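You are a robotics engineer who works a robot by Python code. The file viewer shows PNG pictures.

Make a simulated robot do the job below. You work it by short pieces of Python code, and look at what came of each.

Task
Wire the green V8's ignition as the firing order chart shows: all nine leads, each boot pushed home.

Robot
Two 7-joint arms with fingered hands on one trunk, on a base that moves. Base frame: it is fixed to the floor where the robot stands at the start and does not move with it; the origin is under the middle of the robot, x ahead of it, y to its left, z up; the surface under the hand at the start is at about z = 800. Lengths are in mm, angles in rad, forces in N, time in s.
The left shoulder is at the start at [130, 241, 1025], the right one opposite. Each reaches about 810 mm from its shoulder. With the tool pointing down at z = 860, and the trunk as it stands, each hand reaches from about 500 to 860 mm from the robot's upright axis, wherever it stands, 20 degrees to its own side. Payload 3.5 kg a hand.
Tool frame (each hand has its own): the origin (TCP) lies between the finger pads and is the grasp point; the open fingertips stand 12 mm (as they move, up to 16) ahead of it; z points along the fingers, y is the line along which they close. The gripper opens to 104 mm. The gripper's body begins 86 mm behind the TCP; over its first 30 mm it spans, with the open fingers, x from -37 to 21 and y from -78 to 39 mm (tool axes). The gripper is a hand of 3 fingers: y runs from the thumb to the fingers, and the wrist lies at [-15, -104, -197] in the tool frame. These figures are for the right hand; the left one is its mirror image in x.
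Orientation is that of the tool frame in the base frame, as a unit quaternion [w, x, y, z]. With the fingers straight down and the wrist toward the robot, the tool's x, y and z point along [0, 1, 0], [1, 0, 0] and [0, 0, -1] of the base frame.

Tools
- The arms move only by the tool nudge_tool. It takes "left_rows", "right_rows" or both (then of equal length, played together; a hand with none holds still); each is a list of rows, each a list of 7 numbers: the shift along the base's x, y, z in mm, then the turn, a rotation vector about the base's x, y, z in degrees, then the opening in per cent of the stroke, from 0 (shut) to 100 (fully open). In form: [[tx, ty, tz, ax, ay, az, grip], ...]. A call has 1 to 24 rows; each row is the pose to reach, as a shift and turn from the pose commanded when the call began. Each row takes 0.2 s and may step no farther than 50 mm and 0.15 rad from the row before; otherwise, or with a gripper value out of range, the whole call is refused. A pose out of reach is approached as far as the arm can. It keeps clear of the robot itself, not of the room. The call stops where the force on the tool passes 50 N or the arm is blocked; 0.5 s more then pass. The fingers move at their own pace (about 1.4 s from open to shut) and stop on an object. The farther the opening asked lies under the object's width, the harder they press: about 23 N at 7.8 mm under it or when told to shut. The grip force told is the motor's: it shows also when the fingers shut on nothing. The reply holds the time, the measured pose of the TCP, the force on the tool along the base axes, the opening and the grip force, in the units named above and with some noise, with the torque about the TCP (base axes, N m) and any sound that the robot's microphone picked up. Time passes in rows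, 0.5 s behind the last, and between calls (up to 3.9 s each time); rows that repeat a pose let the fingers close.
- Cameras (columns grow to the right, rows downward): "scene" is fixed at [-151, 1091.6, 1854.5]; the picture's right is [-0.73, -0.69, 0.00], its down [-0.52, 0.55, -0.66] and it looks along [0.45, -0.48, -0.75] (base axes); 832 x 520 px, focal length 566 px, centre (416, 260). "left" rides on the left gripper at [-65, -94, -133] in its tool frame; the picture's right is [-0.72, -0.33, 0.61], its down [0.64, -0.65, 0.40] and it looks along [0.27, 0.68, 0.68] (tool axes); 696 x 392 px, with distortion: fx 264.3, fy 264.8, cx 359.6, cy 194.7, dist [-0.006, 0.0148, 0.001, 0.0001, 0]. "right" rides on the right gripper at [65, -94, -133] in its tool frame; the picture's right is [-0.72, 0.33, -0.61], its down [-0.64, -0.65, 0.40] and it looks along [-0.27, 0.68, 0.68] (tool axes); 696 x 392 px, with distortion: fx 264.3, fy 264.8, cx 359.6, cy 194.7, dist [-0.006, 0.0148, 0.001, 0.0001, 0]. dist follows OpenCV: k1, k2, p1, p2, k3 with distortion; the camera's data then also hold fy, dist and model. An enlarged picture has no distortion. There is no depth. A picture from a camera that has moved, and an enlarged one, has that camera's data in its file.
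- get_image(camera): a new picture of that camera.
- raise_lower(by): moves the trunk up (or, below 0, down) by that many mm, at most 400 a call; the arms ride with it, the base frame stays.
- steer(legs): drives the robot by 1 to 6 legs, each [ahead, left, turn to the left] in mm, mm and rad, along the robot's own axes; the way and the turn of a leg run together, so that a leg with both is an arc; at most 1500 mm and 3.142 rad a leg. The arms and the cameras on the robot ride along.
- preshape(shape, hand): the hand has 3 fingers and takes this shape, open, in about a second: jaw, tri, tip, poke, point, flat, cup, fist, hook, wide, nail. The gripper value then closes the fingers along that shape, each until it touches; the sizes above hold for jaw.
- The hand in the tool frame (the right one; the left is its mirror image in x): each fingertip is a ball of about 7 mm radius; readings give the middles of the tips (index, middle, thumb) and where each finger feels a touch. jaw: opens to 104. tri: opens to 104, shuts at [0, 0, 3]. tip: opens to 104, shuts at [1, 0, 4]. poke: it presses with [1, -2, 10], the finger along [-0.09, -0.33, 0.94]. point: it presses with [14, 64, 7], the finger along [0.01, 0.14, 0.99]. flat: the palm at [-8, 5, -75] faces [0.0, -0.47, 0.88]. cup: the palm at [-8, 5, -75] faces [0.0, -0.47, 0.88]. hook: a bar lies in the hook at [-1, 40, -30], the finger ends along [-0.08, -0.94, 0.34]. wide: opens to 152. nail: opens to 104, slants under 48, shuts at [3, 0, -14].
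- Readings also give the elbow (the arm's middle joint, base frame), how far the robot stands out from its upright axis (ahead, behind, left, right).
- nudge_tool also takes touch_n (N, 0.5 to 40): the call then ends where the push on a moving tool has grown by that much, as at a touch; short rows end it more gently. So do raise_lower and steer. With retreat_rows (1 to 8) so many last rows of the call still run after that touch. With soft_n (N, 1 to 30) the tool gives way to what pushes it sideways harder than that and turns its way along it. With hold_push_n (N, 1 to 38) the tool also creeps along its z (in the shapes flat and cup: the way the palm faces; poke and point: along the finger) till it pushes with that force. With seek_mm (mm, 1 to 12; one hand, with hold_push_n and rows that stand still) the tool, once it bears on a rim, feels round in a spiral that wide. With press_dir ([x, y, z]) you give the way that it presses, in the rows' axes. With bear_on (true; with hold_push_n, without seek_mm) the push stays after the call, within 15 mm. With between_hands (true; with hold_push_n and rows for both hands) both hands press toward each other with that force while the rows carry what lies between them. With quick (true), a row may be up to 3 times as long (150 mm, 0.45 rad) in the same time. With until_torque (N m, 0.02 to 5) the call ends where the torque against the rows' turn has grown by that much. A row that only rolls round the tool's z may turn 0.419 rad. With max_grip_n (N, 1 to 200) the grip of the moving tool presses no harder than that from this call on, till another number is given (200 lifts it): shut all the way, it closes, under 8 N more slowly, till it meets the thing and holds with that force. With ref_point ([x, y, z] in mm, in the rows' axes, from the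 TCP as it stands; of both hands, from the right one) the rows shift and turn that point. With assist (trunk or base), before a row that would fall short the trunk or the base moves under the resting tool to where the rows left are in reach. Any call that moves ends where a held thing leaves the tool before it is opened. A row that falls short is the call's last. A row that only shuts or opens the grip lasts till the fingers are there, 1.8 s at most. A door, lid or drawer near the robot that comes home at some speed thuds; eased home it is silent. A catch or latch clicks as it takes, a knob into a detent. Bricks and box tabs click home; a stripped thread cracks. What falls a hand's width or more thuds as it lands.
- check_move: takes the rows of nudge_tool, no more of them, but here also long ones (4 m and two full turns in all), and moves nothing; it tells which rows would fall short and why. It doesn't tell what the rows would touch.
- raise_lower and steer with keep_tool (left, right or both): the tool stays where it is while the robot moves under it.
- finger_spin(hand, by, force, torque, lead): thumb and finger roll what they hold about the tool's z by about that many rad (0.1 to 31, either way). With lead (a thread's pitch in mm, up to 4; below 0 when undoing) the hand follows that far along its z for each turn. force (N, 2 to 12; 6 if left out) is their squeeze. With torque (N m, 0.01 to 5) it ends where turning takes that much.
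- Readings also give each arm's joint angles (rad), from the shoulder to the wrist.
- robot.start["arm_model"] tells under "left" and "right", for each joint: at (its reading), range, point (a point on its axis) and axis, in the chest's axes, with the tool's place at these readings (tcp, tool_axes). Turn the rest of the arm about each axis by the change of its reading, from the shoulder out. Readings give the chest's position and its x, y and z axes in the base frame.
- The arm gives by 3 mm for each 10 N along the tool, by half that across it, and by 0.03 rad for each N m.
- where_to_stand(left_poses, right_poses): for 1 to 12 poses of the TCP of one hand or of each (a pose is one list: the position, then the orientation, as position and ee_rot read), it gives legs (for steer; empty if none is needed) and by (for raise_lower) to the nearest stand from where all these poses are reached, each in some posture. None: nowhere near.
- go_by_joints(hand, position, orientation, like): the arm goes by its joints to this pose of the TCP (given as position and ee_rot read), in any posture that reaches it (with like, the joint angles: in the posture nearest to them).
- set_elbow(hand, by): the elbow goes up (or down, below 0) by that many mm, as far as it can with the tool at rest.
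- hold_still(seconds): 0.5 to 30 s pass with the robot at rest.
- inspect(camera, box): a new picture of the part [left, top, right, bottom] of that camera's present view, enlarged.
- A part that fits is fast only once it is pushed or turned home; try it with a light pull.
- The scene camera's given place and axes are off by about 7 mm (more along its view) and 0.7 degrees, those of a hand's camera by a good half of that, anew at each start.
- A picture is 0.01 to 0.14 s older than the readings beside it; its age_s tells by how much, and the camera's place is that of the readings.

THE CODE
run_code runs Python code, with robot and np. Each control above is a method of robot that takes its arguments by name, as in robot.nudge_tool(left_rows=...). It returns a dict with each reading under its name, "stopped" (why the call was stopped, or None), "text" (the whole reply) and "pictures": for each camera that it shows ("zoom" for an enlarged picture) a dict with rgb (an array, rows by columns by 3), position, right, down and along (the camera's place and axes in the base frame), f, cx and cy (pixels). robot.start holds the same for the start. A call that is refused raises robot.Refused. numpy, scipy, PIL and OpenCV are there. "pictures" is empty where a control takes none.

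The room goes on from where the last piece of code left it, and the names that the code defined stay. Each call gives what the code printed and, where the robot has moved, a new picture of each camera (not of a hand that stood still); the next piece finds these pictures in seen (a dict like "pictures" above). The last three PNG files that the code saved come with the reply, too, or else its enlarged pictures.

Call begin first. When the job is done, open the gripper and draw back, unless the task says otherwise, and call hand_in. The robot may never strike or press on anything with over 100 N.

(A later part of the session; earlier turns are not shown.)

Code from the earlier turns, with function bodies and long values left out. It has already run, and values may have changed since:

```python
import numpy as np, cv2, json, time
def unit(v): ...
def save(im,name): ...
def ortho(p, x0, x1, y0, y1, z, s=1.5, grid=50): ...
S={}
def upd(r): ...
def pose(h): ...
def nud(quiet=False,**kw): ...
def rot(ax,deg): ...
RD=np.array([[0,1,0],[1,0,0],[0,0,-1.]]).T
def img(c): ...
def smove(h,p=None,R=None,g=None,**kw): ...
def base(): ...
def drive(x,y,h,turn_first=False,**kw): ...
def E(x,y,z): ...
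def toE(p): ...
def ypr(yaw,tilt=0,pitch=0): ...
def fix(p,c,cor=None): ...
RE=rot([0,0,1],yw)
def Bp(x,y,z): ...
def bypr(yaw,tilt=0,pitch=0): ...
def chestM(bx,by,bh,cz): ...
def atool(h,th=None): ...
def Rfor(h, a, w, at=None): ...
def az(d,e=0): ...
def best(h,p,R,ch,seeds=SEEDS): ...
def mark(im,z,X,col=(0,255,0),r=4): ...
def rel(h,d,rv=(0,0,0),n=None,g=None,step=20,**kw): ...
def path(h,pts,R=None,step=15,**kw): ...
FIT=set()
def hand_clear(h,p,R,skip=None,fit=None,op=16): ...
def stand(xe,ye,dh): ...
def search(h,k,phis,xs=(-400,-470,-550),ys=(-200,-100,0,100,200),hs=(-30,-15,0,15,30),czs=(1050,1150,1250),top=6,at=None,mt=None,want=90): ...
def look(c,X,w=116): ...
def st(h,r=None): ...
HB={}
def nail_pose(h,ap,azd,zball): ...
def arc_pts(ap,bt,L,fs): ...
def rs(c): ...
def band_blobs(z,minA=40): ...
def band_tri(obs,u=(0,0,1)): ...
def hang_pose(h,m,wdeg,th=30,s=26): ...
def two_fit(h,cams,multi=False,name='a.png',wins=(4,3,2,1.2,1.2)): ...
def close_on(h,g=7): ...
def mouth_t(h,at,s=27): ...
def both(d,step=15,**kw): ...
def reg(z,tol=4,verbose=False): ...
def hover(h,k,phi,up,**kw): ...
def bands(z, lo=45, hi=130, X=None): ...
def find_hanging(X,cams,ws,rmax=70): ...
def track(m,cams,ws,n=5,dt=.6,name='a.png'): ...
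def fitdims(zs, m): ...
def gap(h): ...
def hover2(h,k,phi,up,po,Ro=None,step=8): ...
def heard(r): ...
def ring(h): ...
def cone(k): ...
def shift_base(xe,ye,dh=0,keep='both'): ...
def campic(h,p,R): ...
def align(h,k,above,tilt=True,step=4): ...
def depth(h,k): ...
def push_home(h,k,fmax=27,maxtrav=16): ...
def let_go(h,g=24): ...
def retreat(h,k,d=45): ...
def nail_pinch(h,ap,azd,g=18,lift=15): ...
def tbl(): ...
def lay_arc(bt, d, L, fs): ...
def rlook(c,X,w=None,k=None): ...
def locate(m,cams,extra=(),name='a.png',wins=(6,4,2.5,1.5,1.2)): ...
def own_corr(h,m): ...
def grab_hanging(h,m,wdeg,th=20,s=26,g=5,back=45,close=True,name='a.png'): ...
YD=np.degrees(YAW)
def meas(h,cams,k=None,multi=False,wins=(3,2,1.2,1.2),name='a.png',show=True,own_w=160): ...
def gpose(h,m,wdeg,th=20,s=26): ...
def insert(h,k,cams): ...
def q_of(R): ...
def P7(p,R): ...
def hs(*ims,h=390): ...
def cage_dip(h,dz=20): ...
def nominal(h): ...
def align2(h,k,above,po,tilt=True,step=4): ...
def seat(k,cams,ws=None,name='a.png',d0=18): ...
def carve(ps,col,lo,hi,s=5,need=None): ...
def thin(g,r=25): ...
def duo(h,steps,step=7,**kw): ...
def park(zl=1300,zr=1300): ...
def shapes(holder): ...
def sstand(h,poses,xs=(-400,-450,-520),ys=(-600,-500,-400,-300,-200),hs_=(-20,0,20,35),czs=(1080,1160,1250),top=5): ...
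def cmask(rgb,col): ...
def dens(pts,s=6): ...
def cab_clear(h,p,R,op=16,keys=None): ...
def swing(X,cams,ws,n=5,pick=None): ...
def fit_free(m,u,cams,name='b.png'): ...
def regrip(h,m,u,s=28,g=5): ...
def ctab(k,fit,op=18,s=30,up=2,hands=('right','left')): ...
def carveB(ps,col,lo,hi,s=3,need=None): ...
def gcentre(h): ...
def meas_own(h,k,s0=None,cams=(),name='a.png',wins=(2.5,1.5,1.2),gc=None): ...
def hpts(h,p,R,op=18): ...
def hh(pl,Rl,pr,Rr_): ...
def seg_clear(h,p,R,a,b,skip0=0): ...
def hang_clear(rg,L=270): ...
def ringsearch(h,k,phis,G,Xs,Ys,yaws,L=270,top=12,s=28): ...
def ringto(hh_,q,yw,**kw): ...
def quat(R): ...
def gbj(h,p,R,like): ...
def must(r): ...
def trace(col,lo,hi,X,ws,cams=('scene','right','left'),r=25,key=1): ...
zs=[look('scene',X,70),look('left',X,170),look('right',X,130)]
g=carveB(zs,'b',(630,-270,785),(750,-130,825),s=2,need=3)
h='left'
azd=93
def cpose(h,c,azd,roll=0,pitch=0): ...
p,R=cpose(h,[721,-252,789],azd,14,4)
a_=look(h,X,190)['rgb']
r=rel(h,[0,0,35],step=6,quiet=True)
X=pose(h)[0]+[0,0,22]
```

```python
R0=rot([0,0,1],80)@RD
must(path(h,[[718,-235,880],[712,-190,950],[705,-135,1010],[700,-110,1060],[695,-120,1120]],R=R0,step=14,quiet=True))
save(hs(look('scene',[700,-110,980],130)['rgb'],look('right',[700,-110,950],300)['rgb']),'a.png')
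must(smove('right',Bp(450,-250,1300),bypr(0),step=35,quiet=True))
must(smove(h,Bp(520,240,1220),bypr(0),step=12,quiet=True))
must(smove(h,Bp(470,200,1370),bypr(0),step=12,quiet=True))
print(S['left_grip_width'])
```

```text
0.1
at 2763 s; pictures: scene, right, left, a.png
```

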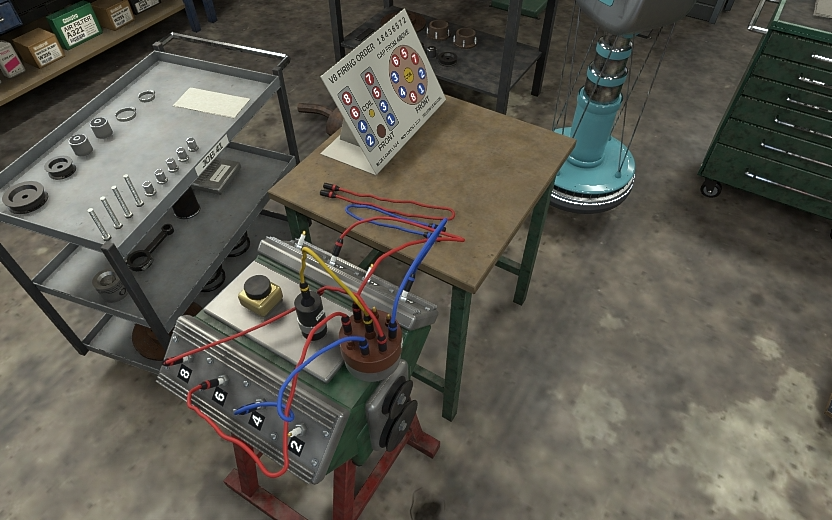

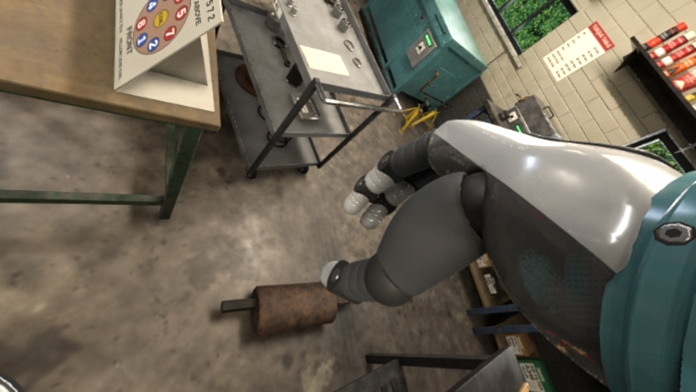

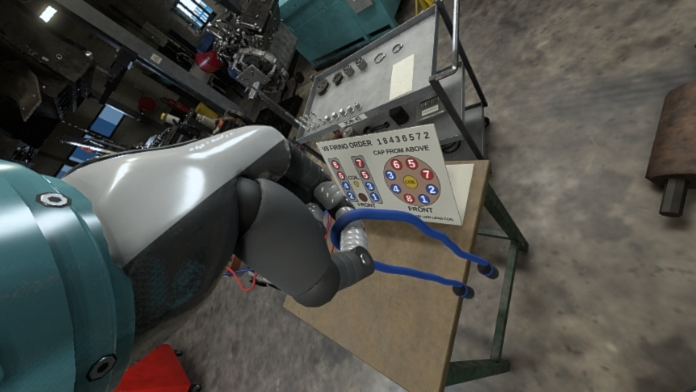

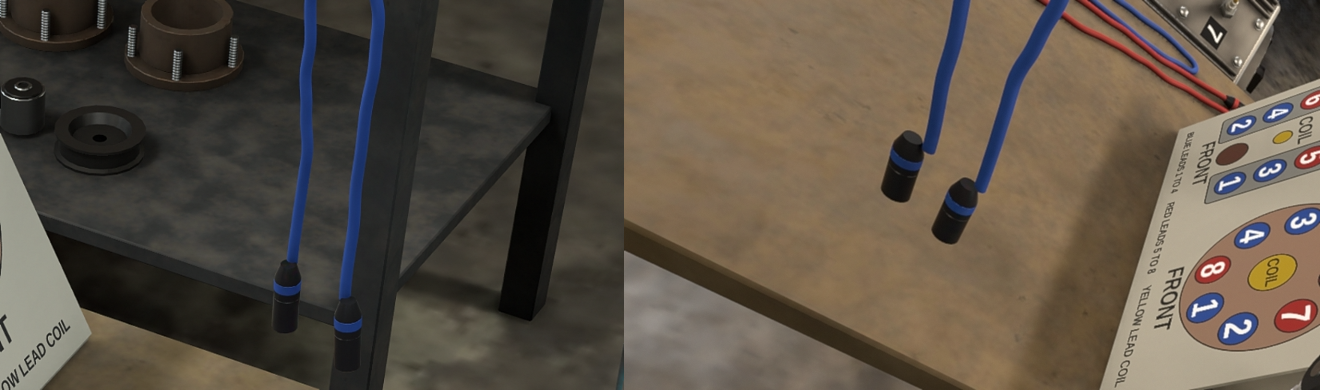

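```python
drive(*stand(-700,-1450,0),turn_first=True)
drive(*stand(-720,-300,0))
ringsearch('right','c2',(80,90),192,range(-160,-39,20),range(20,161,20),(-30,-50,-70),top=5)
ctab('c2',FIT,hands=('right',))
at=atool('right',np.radians(20));mt=np.array([0,1,3.])+at*28
o=search('right','c2',[85],xs=(-520,-590,-660),ys=(-50,50,150),hs=(-15,0,15),czs=(1190,1250),at=at,mt=mt,top=5)
```

```text
stop=None | l p=[377.8, -551.2, 1371.2] F=[0.1, 0.2, -0.8] w=0.1 g=8.1 | r p=[463.4, -994.2, 1300.2] F=[0.2, -0.3, 0.1] w=37.2 g=0.1
base [-42.2, -850.1, 0.237]
stop=None | l p=[95.3, 546.9, 1370.0] F=[-1.1, -0.2, -0.8] w=0.1 g=8.2 | r p=[182.0, 104.7, 1300.4] F=[-0.5, 0.3, -1.4] w=37.2 g=0.0
base [-319.6, 241.7, 0.241]
(46.0, 80, [-60.0, 120.0, 1096.0], -30, 90, 36, 115, 55, '4')
(46.0, 80, [-60.0, 120.0, 1096.0], -50, 79, 36, 115, 55, '4')
(46.0, 80, [-60.0, 120.0, 1096.0], -70, 72, 36, 115, 55, '4')
(44.0, 80, [-80.0, 120.0, 1084.0], -30, 79, 34, 113, 72, 'cap')
(44.0, 80, [-60.0, 100.0, 1123.0], -30, 75, 34, 91, 45, 'cap')
(50.0, 90, [-60.0, 120.0, 1096.0], -30, 105, 40, 130, 55, '4')
(50.0, 90, [-60.0, 120.0, 1096.0], -50, 95, 40, 130, 55, '4')
(50.0, 90, [-60.0, 120.0, 1096.0], -70, 88, 40, 130, 55, '4')
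(48.0, 90, [-80.0, 120.0, 1084.0], -30, 96, 38, 129, 72, 'cap')
(48.0, 90, [-80.0, 120.0, 1084.0], -50, 87, 38, 129, 72, 'cap')
c2 right 30:-4c1/-101 45:-3c1/-71 60:0c1/-71 75:4c1/-31 90:8c1/01 105:7c7/-85 120:5c7/-141 135:4cC/-95 150:2cC/-15 165:0cC/-28 180:-9cC/-108
(1.65, 85, -660, 150, 0, 1250, 0.96, [1.1, 0.6, -1.0, 1.4, 0.9, -1.0, 0.8], (152.6, 'c1'), (7.3, 'c1'), [-128.0, -113.0, 1165.0])
(1.64, 85, -520, 50, -15, 1250, 0.72, [1.1, 0.3, -1.2, 1.7, 0.7, -1.2, 1.2], (152.6, 'c1'), (7.3, 'c1'), [-128.0, -113.0, 1165.0])
(1.64, 85, -520, 150, -15, 1250, 0.74, [1.1, 0.6, -1.1, 1.8, 0.8, -1.2, 1.0], (152.6, 'c1'), (7.3, 'c1'), [-128.0, -113.0, 1165.0])
(1.64, 85, -590, 50, 0, 1250, 0.79, [1.1, 0.6, -1.1, 1.7, 0.7, -1.2, 1.2], (152.6, 'c1'), (7.3, 'c1'), [-128.0, -113.0, 1165.0])
(1.64, 85, -590, 150, -15, 1190, 0.83, [1.4, 0.4, -1.1, 1.5, 1.0, -1.2, 0.9], (152.6, 'c1'), (7.3, 'c1'), [-128.0, -113.0, 1165.0])
53
at 2780 s; pictures: scene, right, left
```

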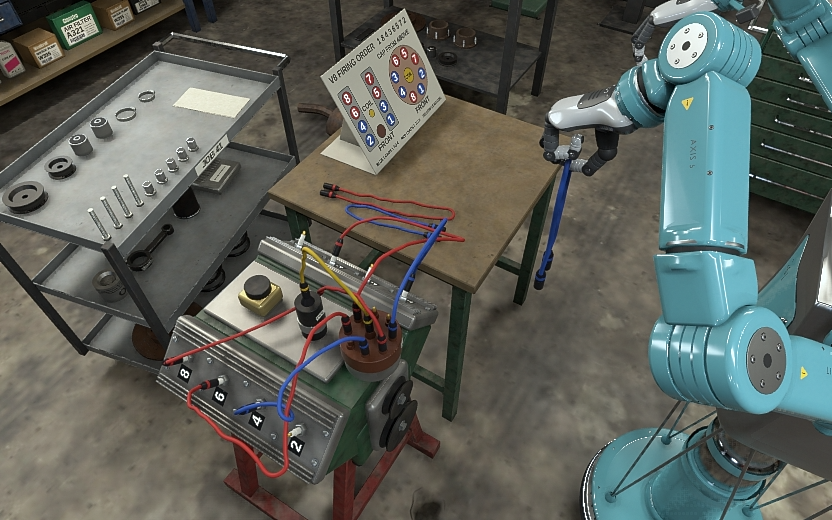

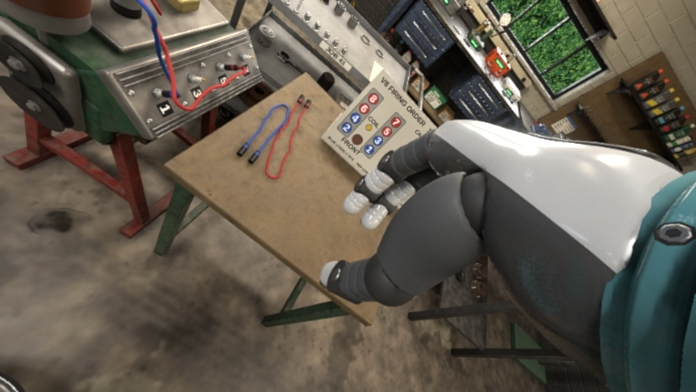

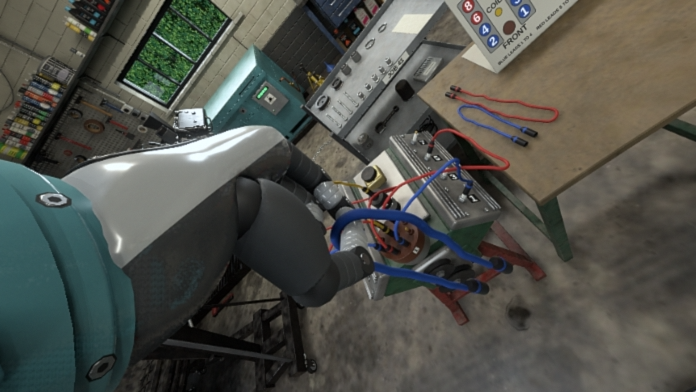

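```python
drive(*stand(-660,110,0))
must(smove('left',E(-120,70,1335),ypr(-8),step=10,astep=3,quiet=True))
pg,Rg=gpose('right',E(-130,50,1095),YD+88,20,26)
must(smove('right',pg-az(YD+88)*110+[0,0,20],Rg,step=25,quiet=True))
upd(robot.hold_still(seconds=30))
X=E(-125,70,1110)
zs,out=find_hanging(X,['right','left'],[220,160],rmax=80)
for m,e in out: print(toE(m).round(1),round(e,2))
save(hs(*[z['rgb'] for z in zs]),'a.png')
```

```text
stop=None | l p=[71.0, 987.2, 1369.8] F=[0.1, -0.1, -0.6] w=0.1 g=7.2 | r p=[146.5, 541.3, 1300.9] F=[0.7, -0.5, 0.1] w=37.2 g=0.0
base [-351.6, 697.3, 0.21]
[-116.9   80.9 1086.9] 1.38
[-116.6   39.1 1089.6] 0.11
at 2826 s; pictures: scene, right, left, a.png
```

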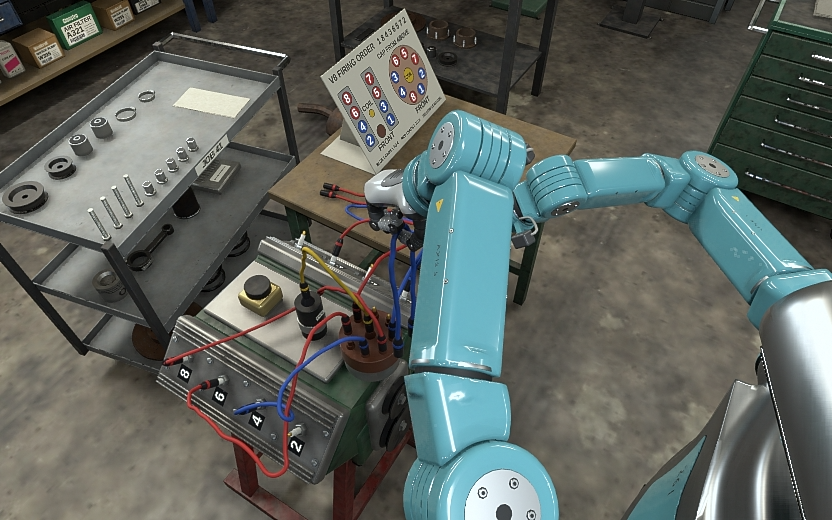

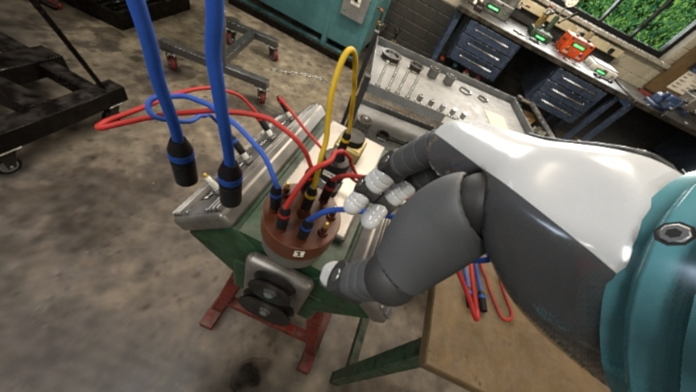

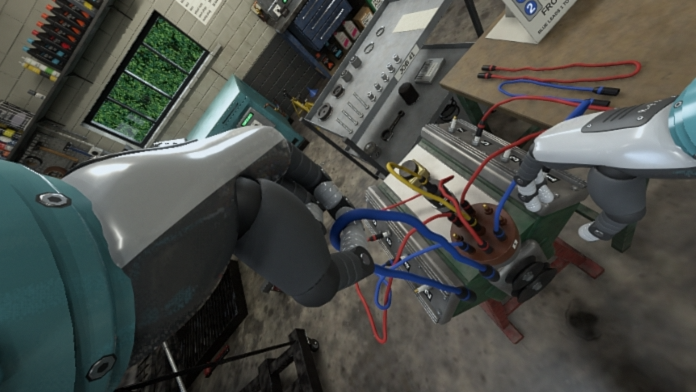

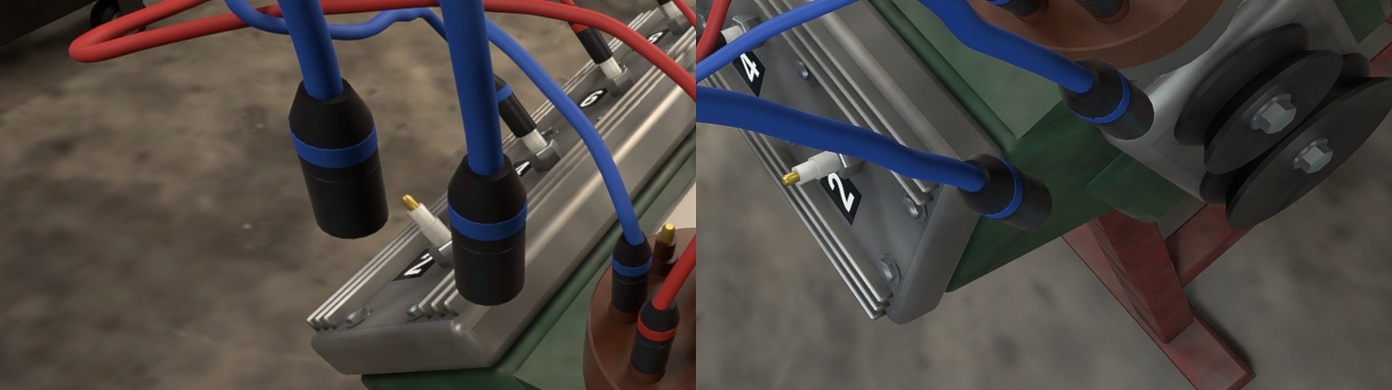

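```python
m=min(out,key=lambda o:toE(o[0])[1])[0]
c,sp=swing(m,['right','left'],[150,130],n=3)
m,zs=locate(c,['right','left'],name='b.png')
h='right';k='c2'
if sp<=5 and np.linalg.norm(m-c)<5:
    m[:2]=(m[:2]+c[:2])/2
    r=grab_hanging(h,m,YD+88,th=20,s=26)
```

```text
[-116.8   39.1 1089.9]
   [-117.3   38.5 1090.2]
   [-116.9   39.1 1090. ]
centre [-117.1   38.8 1090.1] span [0.5 0.7 0.4]
boot [-118.8   37.  1093.5] [0.0, 0.0, 1.0] [(87, 94), (72, 92)] [(2, [-0.1, 0.5]), (2, [-1.6, 0.1])]
own view [-0.4 -0.1 -0.3] [(83, 93)]
stop=None | r p=[194.1, 730.7, 1122.2] F=[0.6, -0.2, 0.4] w=37.2 g=0.1 || right joints allow a turn about the tool's z of: [1.047, -2.443]
stop=None | r p=[194.1, 730.7, 1122.2] F=[0.1, -0.8, -0.3] w=12.1 g=14.6 || right joints allow a turn about the tool's z of: [1.047, -2.443]
 tips [[8.7, 11.3, 4.3], [-9.1, 12.4, 2.6], [0.1, -10.8, 2.1]] touch [[6.4, 9.2, 2.1], [-6.2, 9.1, 6.0], [-0.2, -5.8, 1.4]]
at 2841 s; pictures: scene, right, b.png, a.png
```

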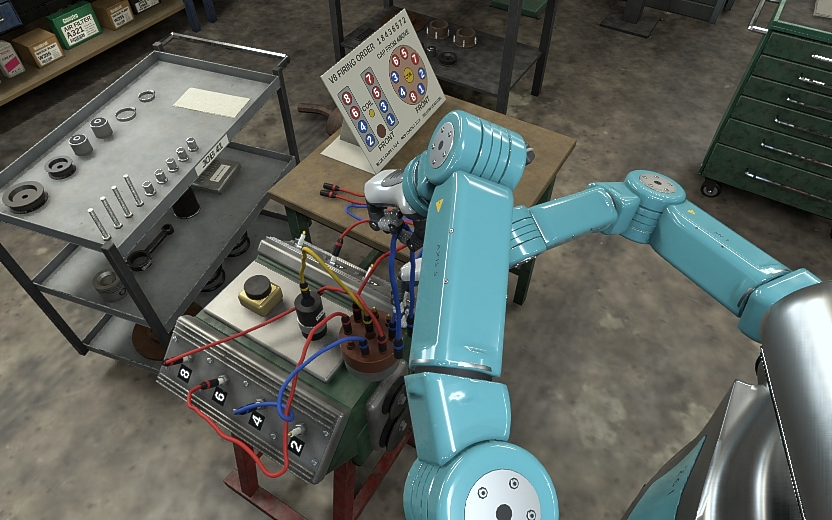

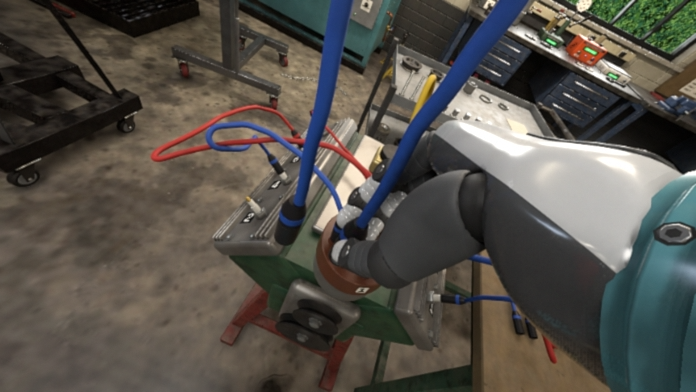

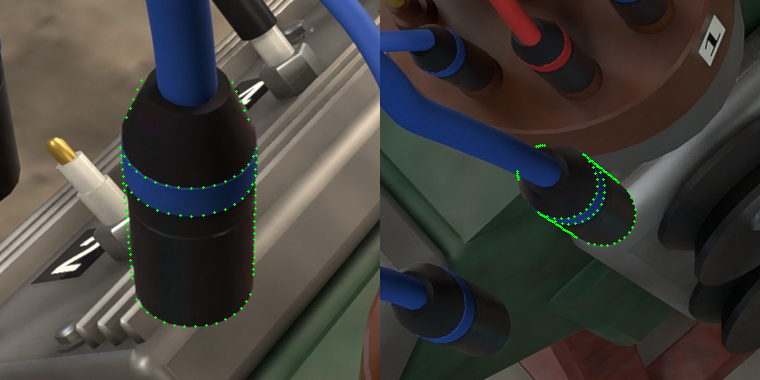

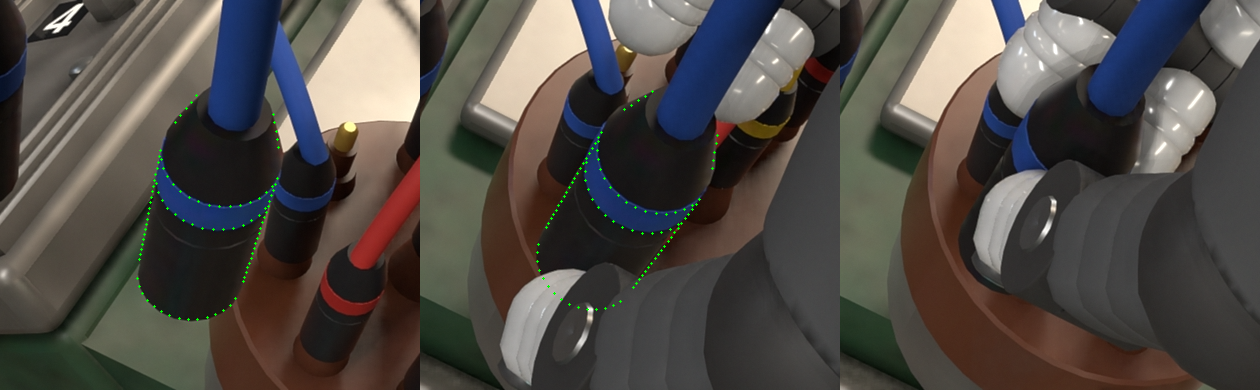

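```python
must(duo(h,[((-100,20,1093),(-115,85,1325)),((-50,-20,1088),(-108,90,1290)),((-3,-42,1078),(-100,95,1233))],step=8))
must(ringto('left',(-100,95,1233),-45))
upd(robot.hold_still(seconds=.8))
zs=meas(h,['right','left'],k,multi=True,wins=(4,2.5,1.5,1.2));print(gap(h),S['right_touch'])
save(hs(look('left',E(-16,-40,1020),200)['rgb'],look('scene',E(-16,-40,1020),110)['rgb']),'b.png')
```

```text
gap 200 [-0.3, -0.2, 0.4] [-0.2, -0.1, -0.3] w 11.7 15.9
gap 198 [0.1, -0.6, 0.0] [-1.0, -0.1, -0.8] w 11.7 15.0
gap 201 [-0.8, 0.3, 0.3] [-0.8, 0.0, -0.6] w 12.2 15.7
 in hand: mouth [-9.   2.4 28.9] s26 [-1.5  2.5  4. ] a [-0.28, -0.0, 0.96] [(48, 57), (42, 61)] [(2, [-0.2, -0.0]), (2, [-1.2, 0.2])] w 10.8 g 17.6
 to c2 : above tip 103.4 lateral(E) [16.2 -1.4  0. ] tilt 3.5
203.4651690100789 [[6.4, 8.0, 1.8], [-6.3, 7.9, 6.2], [-0.6, -5.9, 2.6]]
at 2859 s; pictures: scene, right, left, a.png, b.png
```

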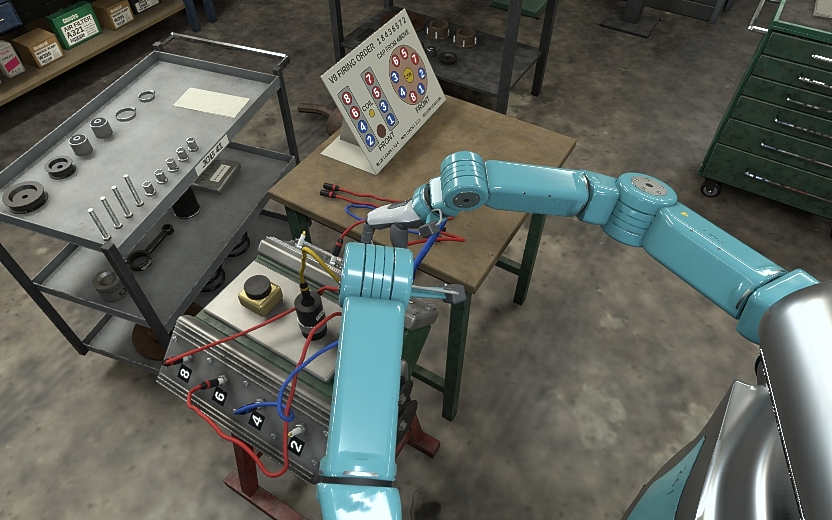

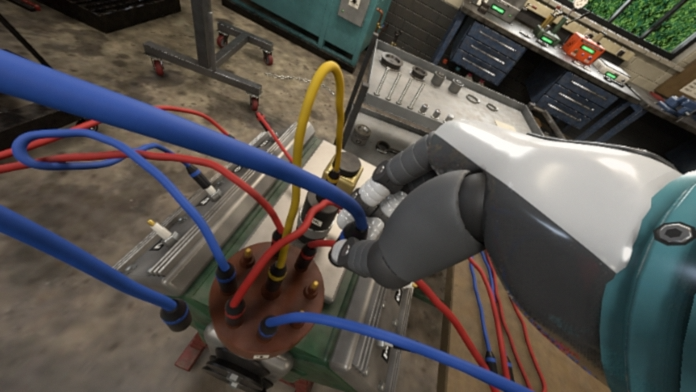

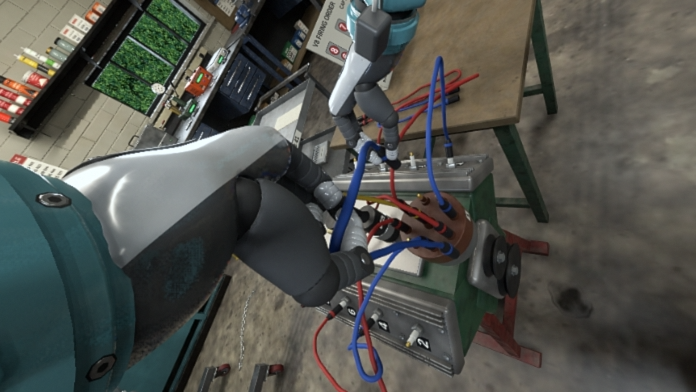

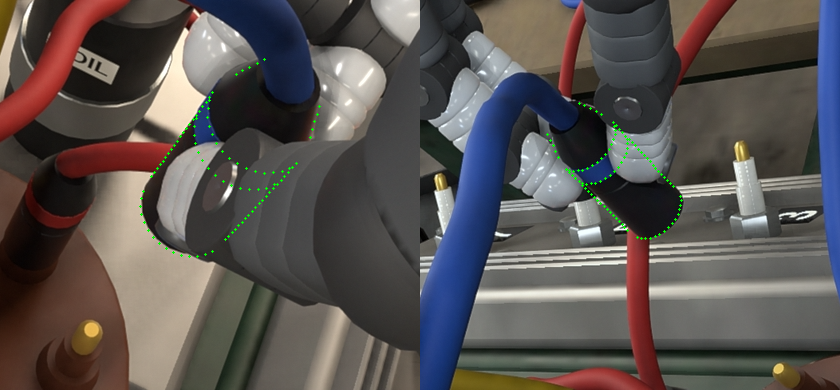

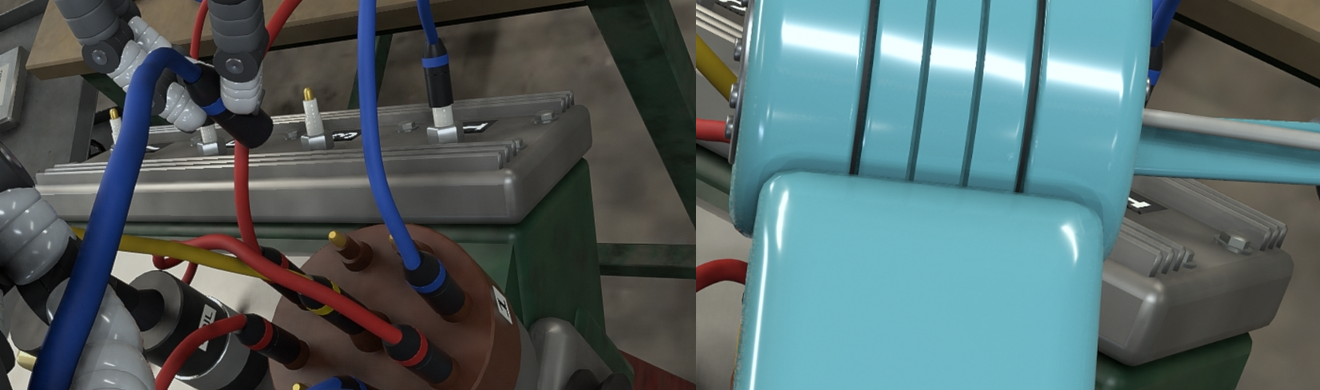

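```python
must(duo(h,[((-1,-42,1035),(-100,95,1190)),((-2,-41,997),(-100,95,1150)),((-16,-40,992),(-102,100,1155))],step=5))
upd(robot.hold_still(seconds=.6))
zs=meas(h,['right','left'],k,multi=True,wins=(3,2,1.5,1.2));print(gap(h),S['right_touch'])
```

```text
gap 205 [-0.8, 0.8, -0.8] [0.3, -0.6, 0.1] w 11.1 12.4
gap 201 [-1.0, 0.5, -0.3] [-0.2, 0.4, 0.9] w 11.1 12.3
gap 204 [-1.8, -0.1, -0.1] [0.8, -0.6, 0.4] w 11.1 12.7
 in hand: mouth [-10.7   2.7  30.3] s26 [-2.   2.4  5.9] a [-0.34, 0.01, 0.94] [(41, 53), (58, 62)] [(1, [0.2, 0.3]), (1, [1.4, 0.8])] w 11.1 g 12.8
 to c2 : above tip 17.3 lateral(E) [ 1.7 -2.3  0. ] tilt 0.6
204.3351509524313 [[6.0, 8.1, 1.9], [-6.0, 8.7, 5.3], [0.3, -6.0, 2.2]]
at 2870 s; pictures: scene, right, left, a.png
```

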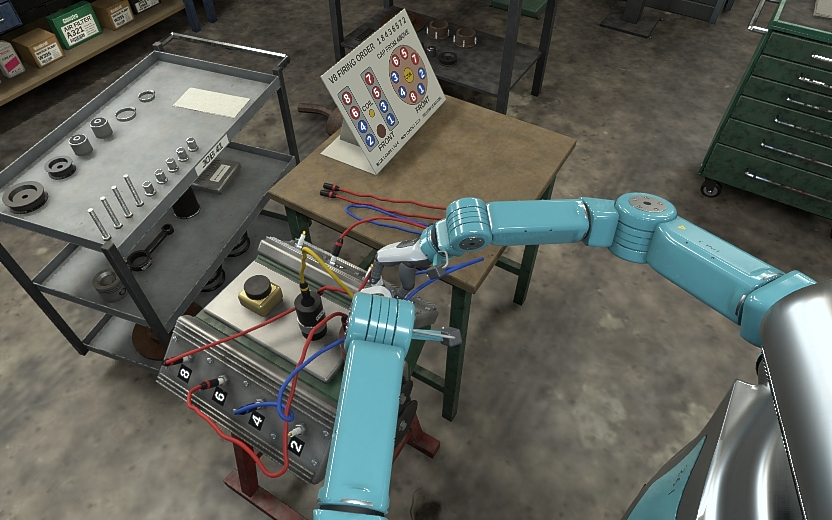

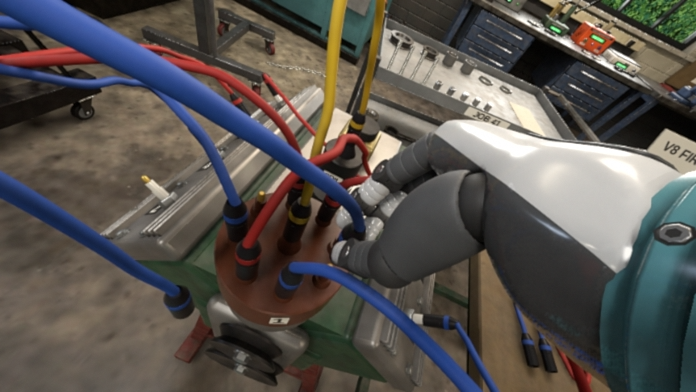

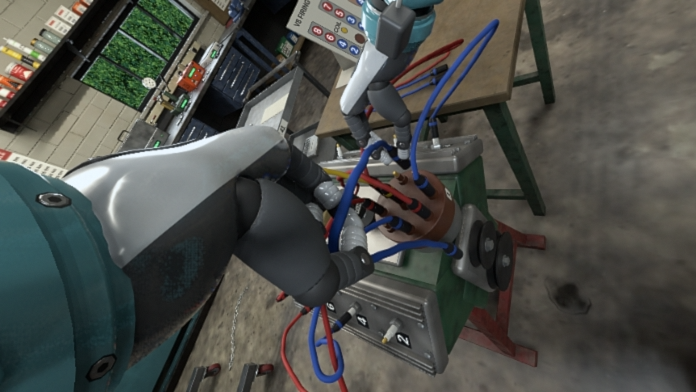

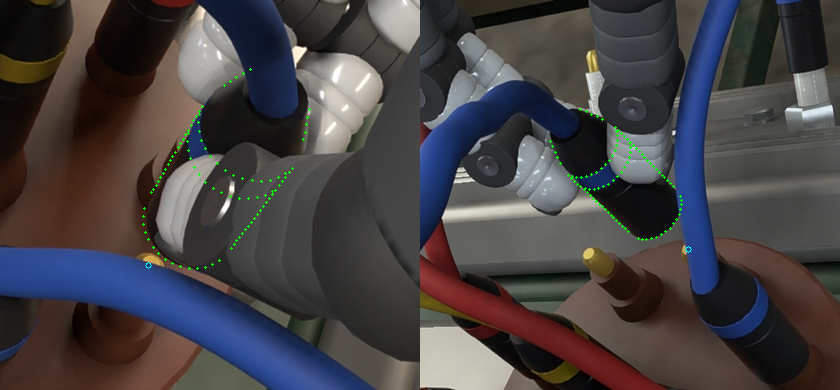

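```python
HB[h]=(np.array([-10.0,2.5,29.8]),-unit(np.array([-.32,.0,.95])))
po=pose('left')[0]+[0,0,-24]
align2(h,k,5,po,tilt=False)
rel('left',[0,0,-14],step=7,quiet=True);print(gap(h))
ok=insert(h,k,['right','left'])
```

```text
189.32499779693052
stop=stopped in row 10 (right hand): the force on the tool changed by as much as was asked; the commanded pose now lies on the row's line, as far along as the tool got | r p=[306.8, 676.3, 995.2] F=[0.8, 0.4, -0.1] w=9.9 g=16.4 || right joints allow a turn about the tool's z of: [1.396, -1.222] / stopped in row 10 (right hand): the force on the tool changed by as much as was asked; the commanded pose now lies on the row's line, as far along as the tool got
first stop at depth 10.2 True
  depth~8.9 F=4.3 side=0.9 w=8.3 g=22 
  depth~10.3 F=6.8 side=1.0 w=8.3 g=22 
  depth~13.4 F=7.4 side=0.9 w=8.3 g=22 
  depth~15.3 F=10.3 side=0.8 w=8.4 g=22 
  depth~14.5 F=14.5 side=0.2 w=8.9 g=22 
  depth~15.0 F=16.1 side=0.9 w=8.9 g=22 
  depth~20.2 F=14.2 side=1.5 w=9.0 g=22 ['heard: snap']
  snapped True F after easing [0.6, 0.6, 8.3]
at 2886 s; pictures: scene, right, left, a.png
```

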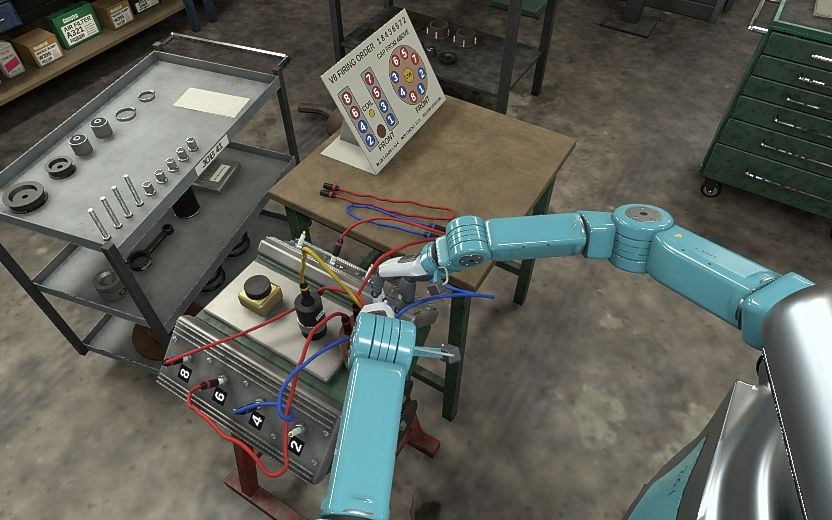

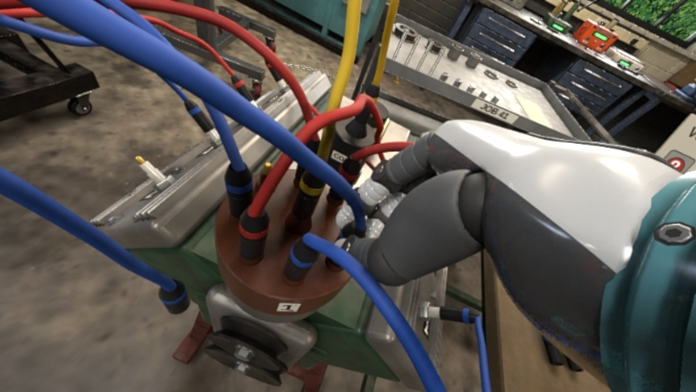

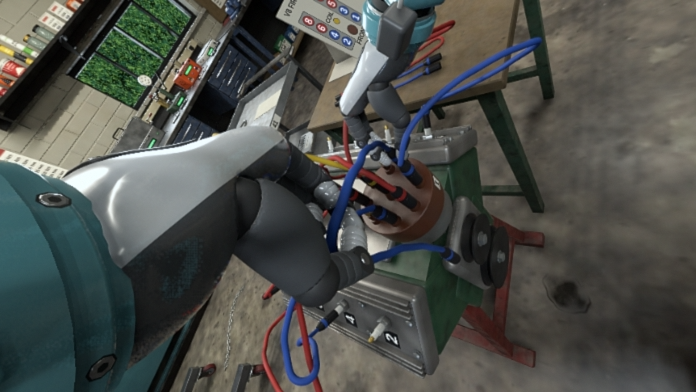

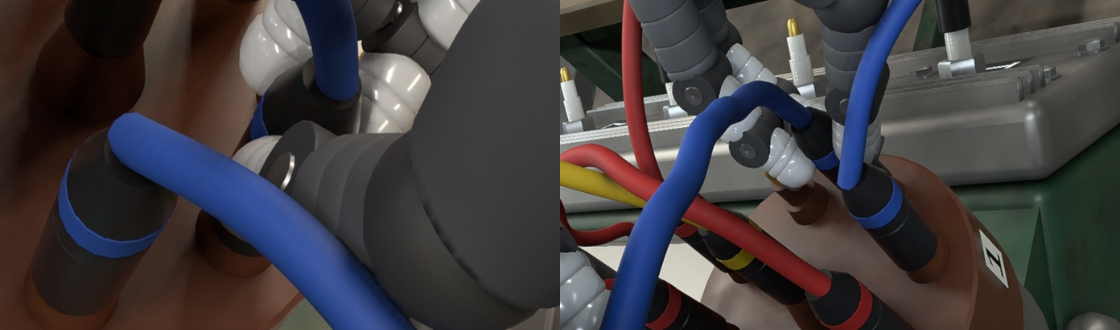

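```python
rel(h,[0,0,2],step=1,quiet=True)
let_go(h,20);FIT.add('c2')
p,R=pose(h)
must(path(h,[p+RE@[2,-8,18],p+RE@[8,-25,50],p+RE@[12,-50,110],p+RE@[-20,-90,160]],step=9,touch_n=3,quiet=True))
upd(robot.hold_still(seconds=1))
m2,u2=seat(k,['right','left'])
m2,u2=seat('c1',['right','left'],name='b.png')
```

```text
c2 depth 20.1 lateral [-0.   0.5  0. ] tilt 1.8 [(56, 70), (59, 70)]
c1 depth 19.0 lateral [-0.1  0.4  0. ] tilt 3.7 [(63, 80), (79, 95)]
at 2899 s; pictures: scene, right, a.png, b.png
```

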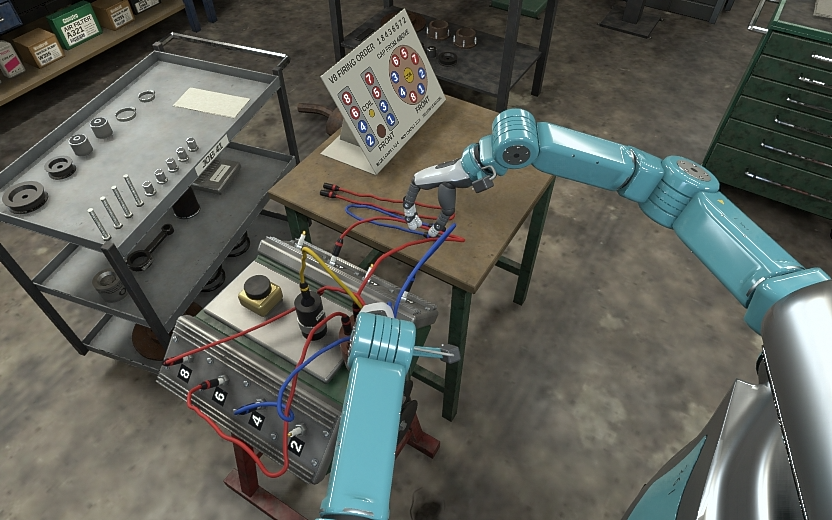

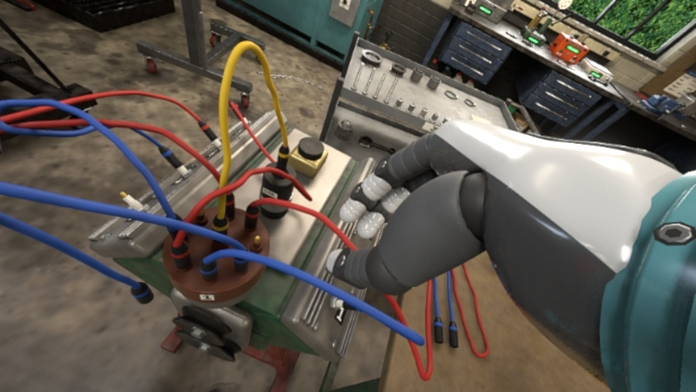

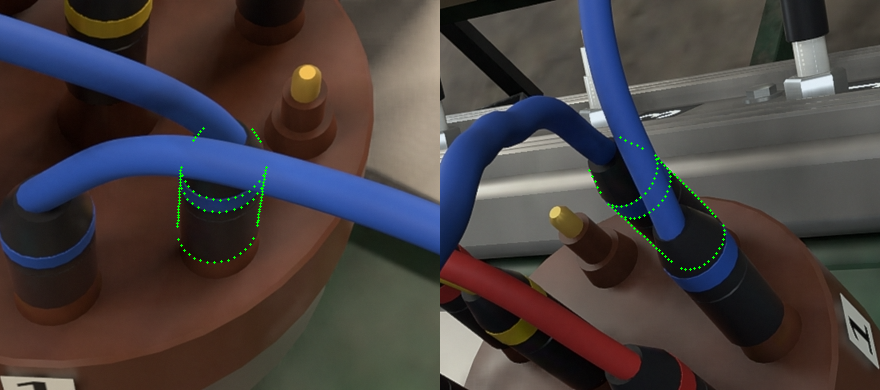

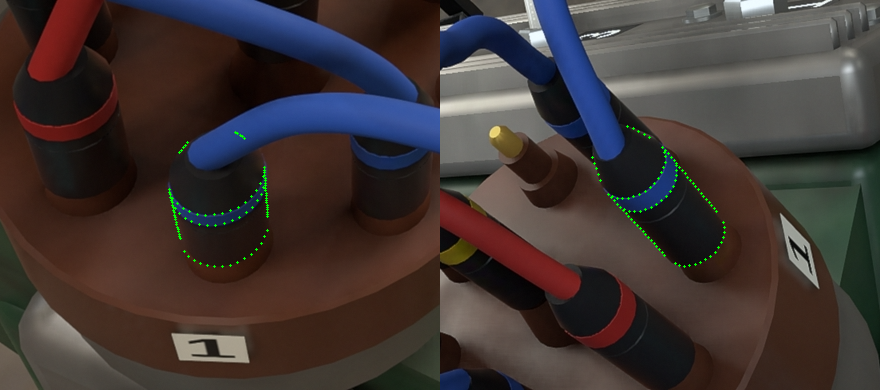

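```python
must(smove('right',E(-150,-170,1150),None,g=36,step=20,quiet=True))
shift_base(-750,80,0,keep='both')
must(ringto('left',(-140,72,1112),-40));print(np.linalg.norm(ring('left')-cone('c2')))
must(smove('right',E(-170,-120,1020),gpose('right',E(0,0,0),YD+70,35,26)[1],step=20,quiet=True))
upd(robot.hold_still(seconds=8))
ps=trace('b',(-200,-45,830),(-10,130,1150),(-100,50,1000),(170,500,400),r=20,key=2)
save(hs(*[p['rgb'] for p in ps],h=330),'a.png')
```

```text
stop=None | l p=[195.6, 795.0, 1097.9] F=[0.4, 0.6, 0.2] w=0.1 g=7.8 | r p=[206.6, 520.3, 1149.5] F=[-0.4, 0.6, 1.1] w=36.4 g=0.0
base E [-750.    75.7] -0.3
199.97353742478936
[[-69, 31, 1064, 16], [-63, 24, 1051, 6], [-13, 60, 1021, 6], [-19, 51, 1018, 50], [-14, 47, 1004, 23], [-16, -35, 980, 16], [-108, 54, 980, 20], [-35, -16, 975, 7], [-103, 47, 958, 23], [-99, 42, 934, 41], [-94, 38, 911, 36], [-93, 38, 882, 32]]
at 2916 s; pictures: scene, right, left, a.png
```

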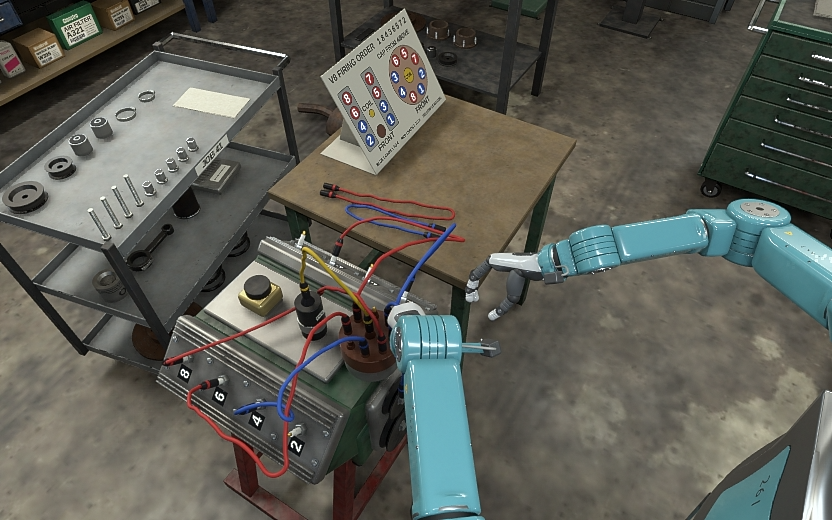

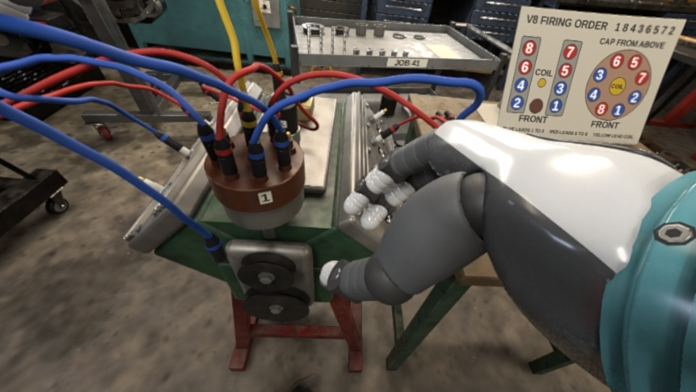

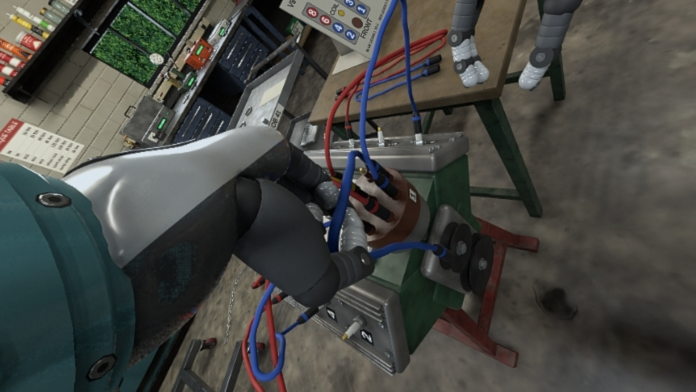

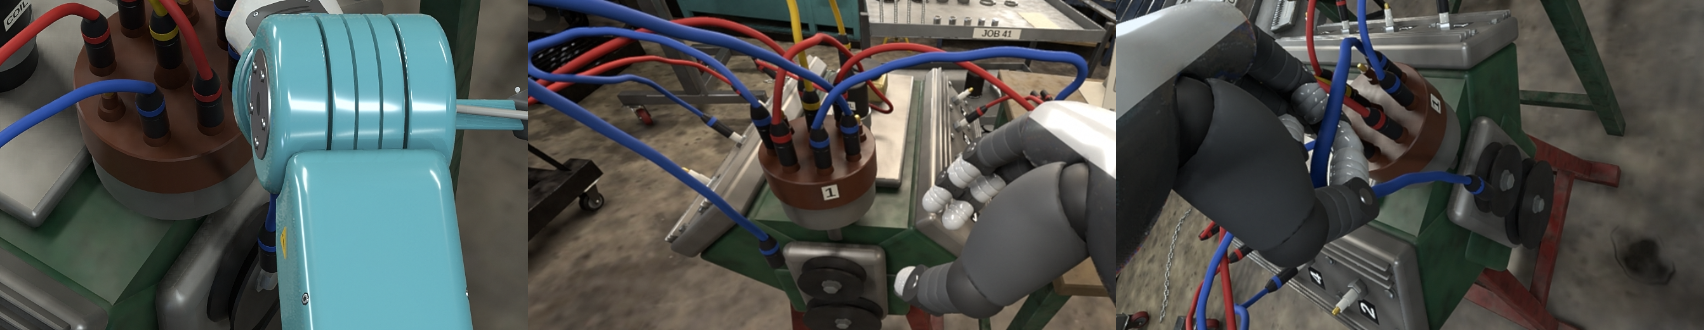

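```python
ps=[fix(img(c),c) for c in ('right','left')]
g=carve(ps,'b',(-170,35,890),(-85,120,1110),s=3,need=2)
pts=[c for c,n in sorted(thin(g,16),key=lambda t:t[0][2]) if n>5];print([c.round().astype(int).tolist() for c in pts])
im=ps[0]['rgb'].copy()
for c in pts: mark(im,ps[0],E(*c),(0,255,0),2)
im2=ps[1]['rgb'].copy()
for c in pts: mark(im2,ps[1],E(*c),(0,255,0),2)
save(np.hstack([im,im2]),'a.png')
```

```text
[[-98, 36, 899], [-89, 39, 905], [-97, 39, 921], [-96, 44, 935], [-104, 44, 950], [-96, 52, 958], [-103, 49, 969], [-100, 57, 979], [-109, 51, 986], [-106, 61, 1000], [-100, 71, 1006], [-114, 58, 1009], [-108, 69, 1018], [-118, 63, 1026], [-113, 74, 1034], [-124, 68, 1044], [-121, 77, 1050], [-130, 74, 1062], [-91, 38, 1084], [-91, 63, 1085], [-100, 51, 1089], [-102, 68, 1089], [-110, 63, 1092], [-105, 39, 1094], [-114, 47, 1098], [-120, 40, 1106]]
at 2916 s; pictures: a.png
```

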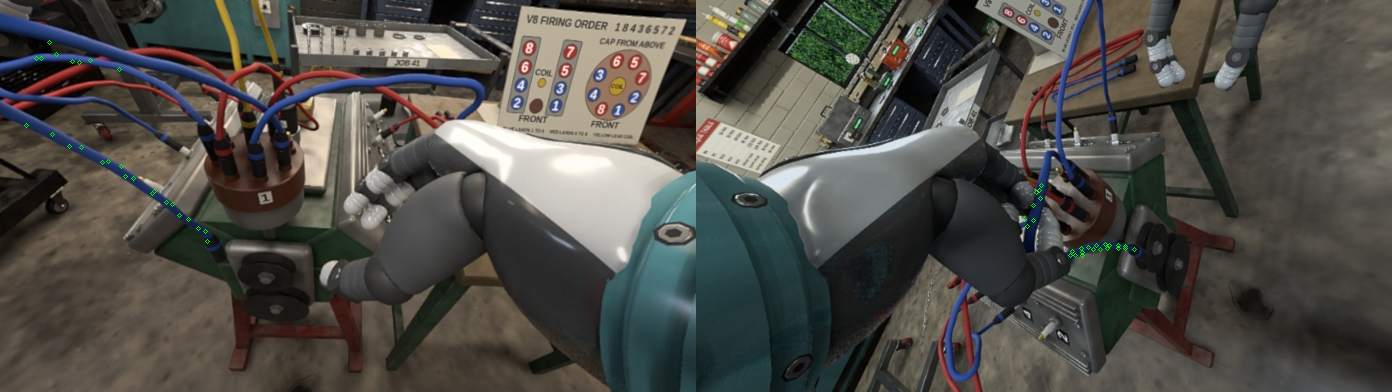

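```python
Pp=E(-120,70,1040);ud=RE@unit(np.array([-.33,.27,.9]))
strand=dens([(-16,-40,1000),(-30,-20,1045),(-69,20,1075),(-110,50,1097),(-135,62,1112)])
def pinch_pose(h,P,ud,wdeg,th):
    at=atool(h,np.radians(th));w=az(wdeg);w=unit(w-ud*(w@ud));R=Rfor(h,-ud,w,at);return P-R@[0,0,2.],R
ch=chestM(*base(),S['chest position'][2])
for W in (15,30,45,60,75):
    for th in (45,60,75):
        p,R=pinch_pose('right',Pp,ud,YD+W,th);A,ra=hpts('right',p,R,30)
        c2_=(np.linalg.norm(A[:,None]-strand[None],axis=2)-ra[:,None]-3.5).min();o=best('right',p,R,ch)
        print(W,th,'hh %.0f'%hh(*pose('left'),p,R),'strand %.0f'%c2_,hand_clear('right',p,R,None,op=30),cab_clear('right',p,R,30)[:2],'margin',o and round(o[0],2),'wrist',toE(p+R@[-15,-104,-197]).round())
```

```text
15 45 hh 4 strand 22 (80.2, 'c8') (81, '8') margin 0.24 wrist [-326.  148. 1085.]
15 60 hh 11 strand 26 (77.8, 'c8') (78, '8') margin 0.27 wrist [-338.  127. 1039.]
15 75 hh 17 strand 30 (75.9, 'c8') (76, '8') margin 0.08 wrist [-336.  108.  990.]
30 45 hh 0 strand 15 (77.1, 'c8') (77, '8') margin 0.4 wrist [-336.  105. 1094.]
30 60 hh 8 strand 21 (75.0, 'c8') (75, '8') margin 0.43 wrist [-345.   77. 1051.]
30 75 hh 15 strand 24 (72.5, 'c8') (72, '8') margin 0.28 wrist [-342.   55. 1004.]
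45 45 hh -3 strand 6 (74.8, 'c8') (75, '8') margin 0.53 wrist [-335.   63. 1107.]
45 60 hh 6 strand 14 (72.2, 'c8') (71, '8') margin 0.56 wrist [-340.   31. 1067.]
45 75 hh 14 strand 19 (68.2, 'c8') (67, '8') margin 0.48 wrist [-335.    5. 1022.]
60 45 hh -7 strand -2 (72.8, 'c8') (70, '8') margin 0.65 wrist [-324.   24. 1123.]
60 60 hh 5 strand 6 (68.8, 'c8') (67, '8') margin 0.67 wrist [-325.  -12. 1085.]
60 75 hh 14 strand 13 (65.2, 'c8') (63, '8') margin 0.58 wrist [-317.  -39. 1042.]
75 45 hh -11 strand -9 (70.8, 'c8') (67, '8') margin 0.75 wrist [-304.  -11. 1141.]
75 60 hh 3 strand -3 (66.9, 'c8') (64, '8') margin 0.78 wrist [-299.  -50. 1106.]
75 75 hh 15 strand 4 (63.1, 'c8') (58, '8') margin 0.75 wrist [-288.  -78. 1064.]
at 2916 s; pictures: none, as the robot has not moved
```

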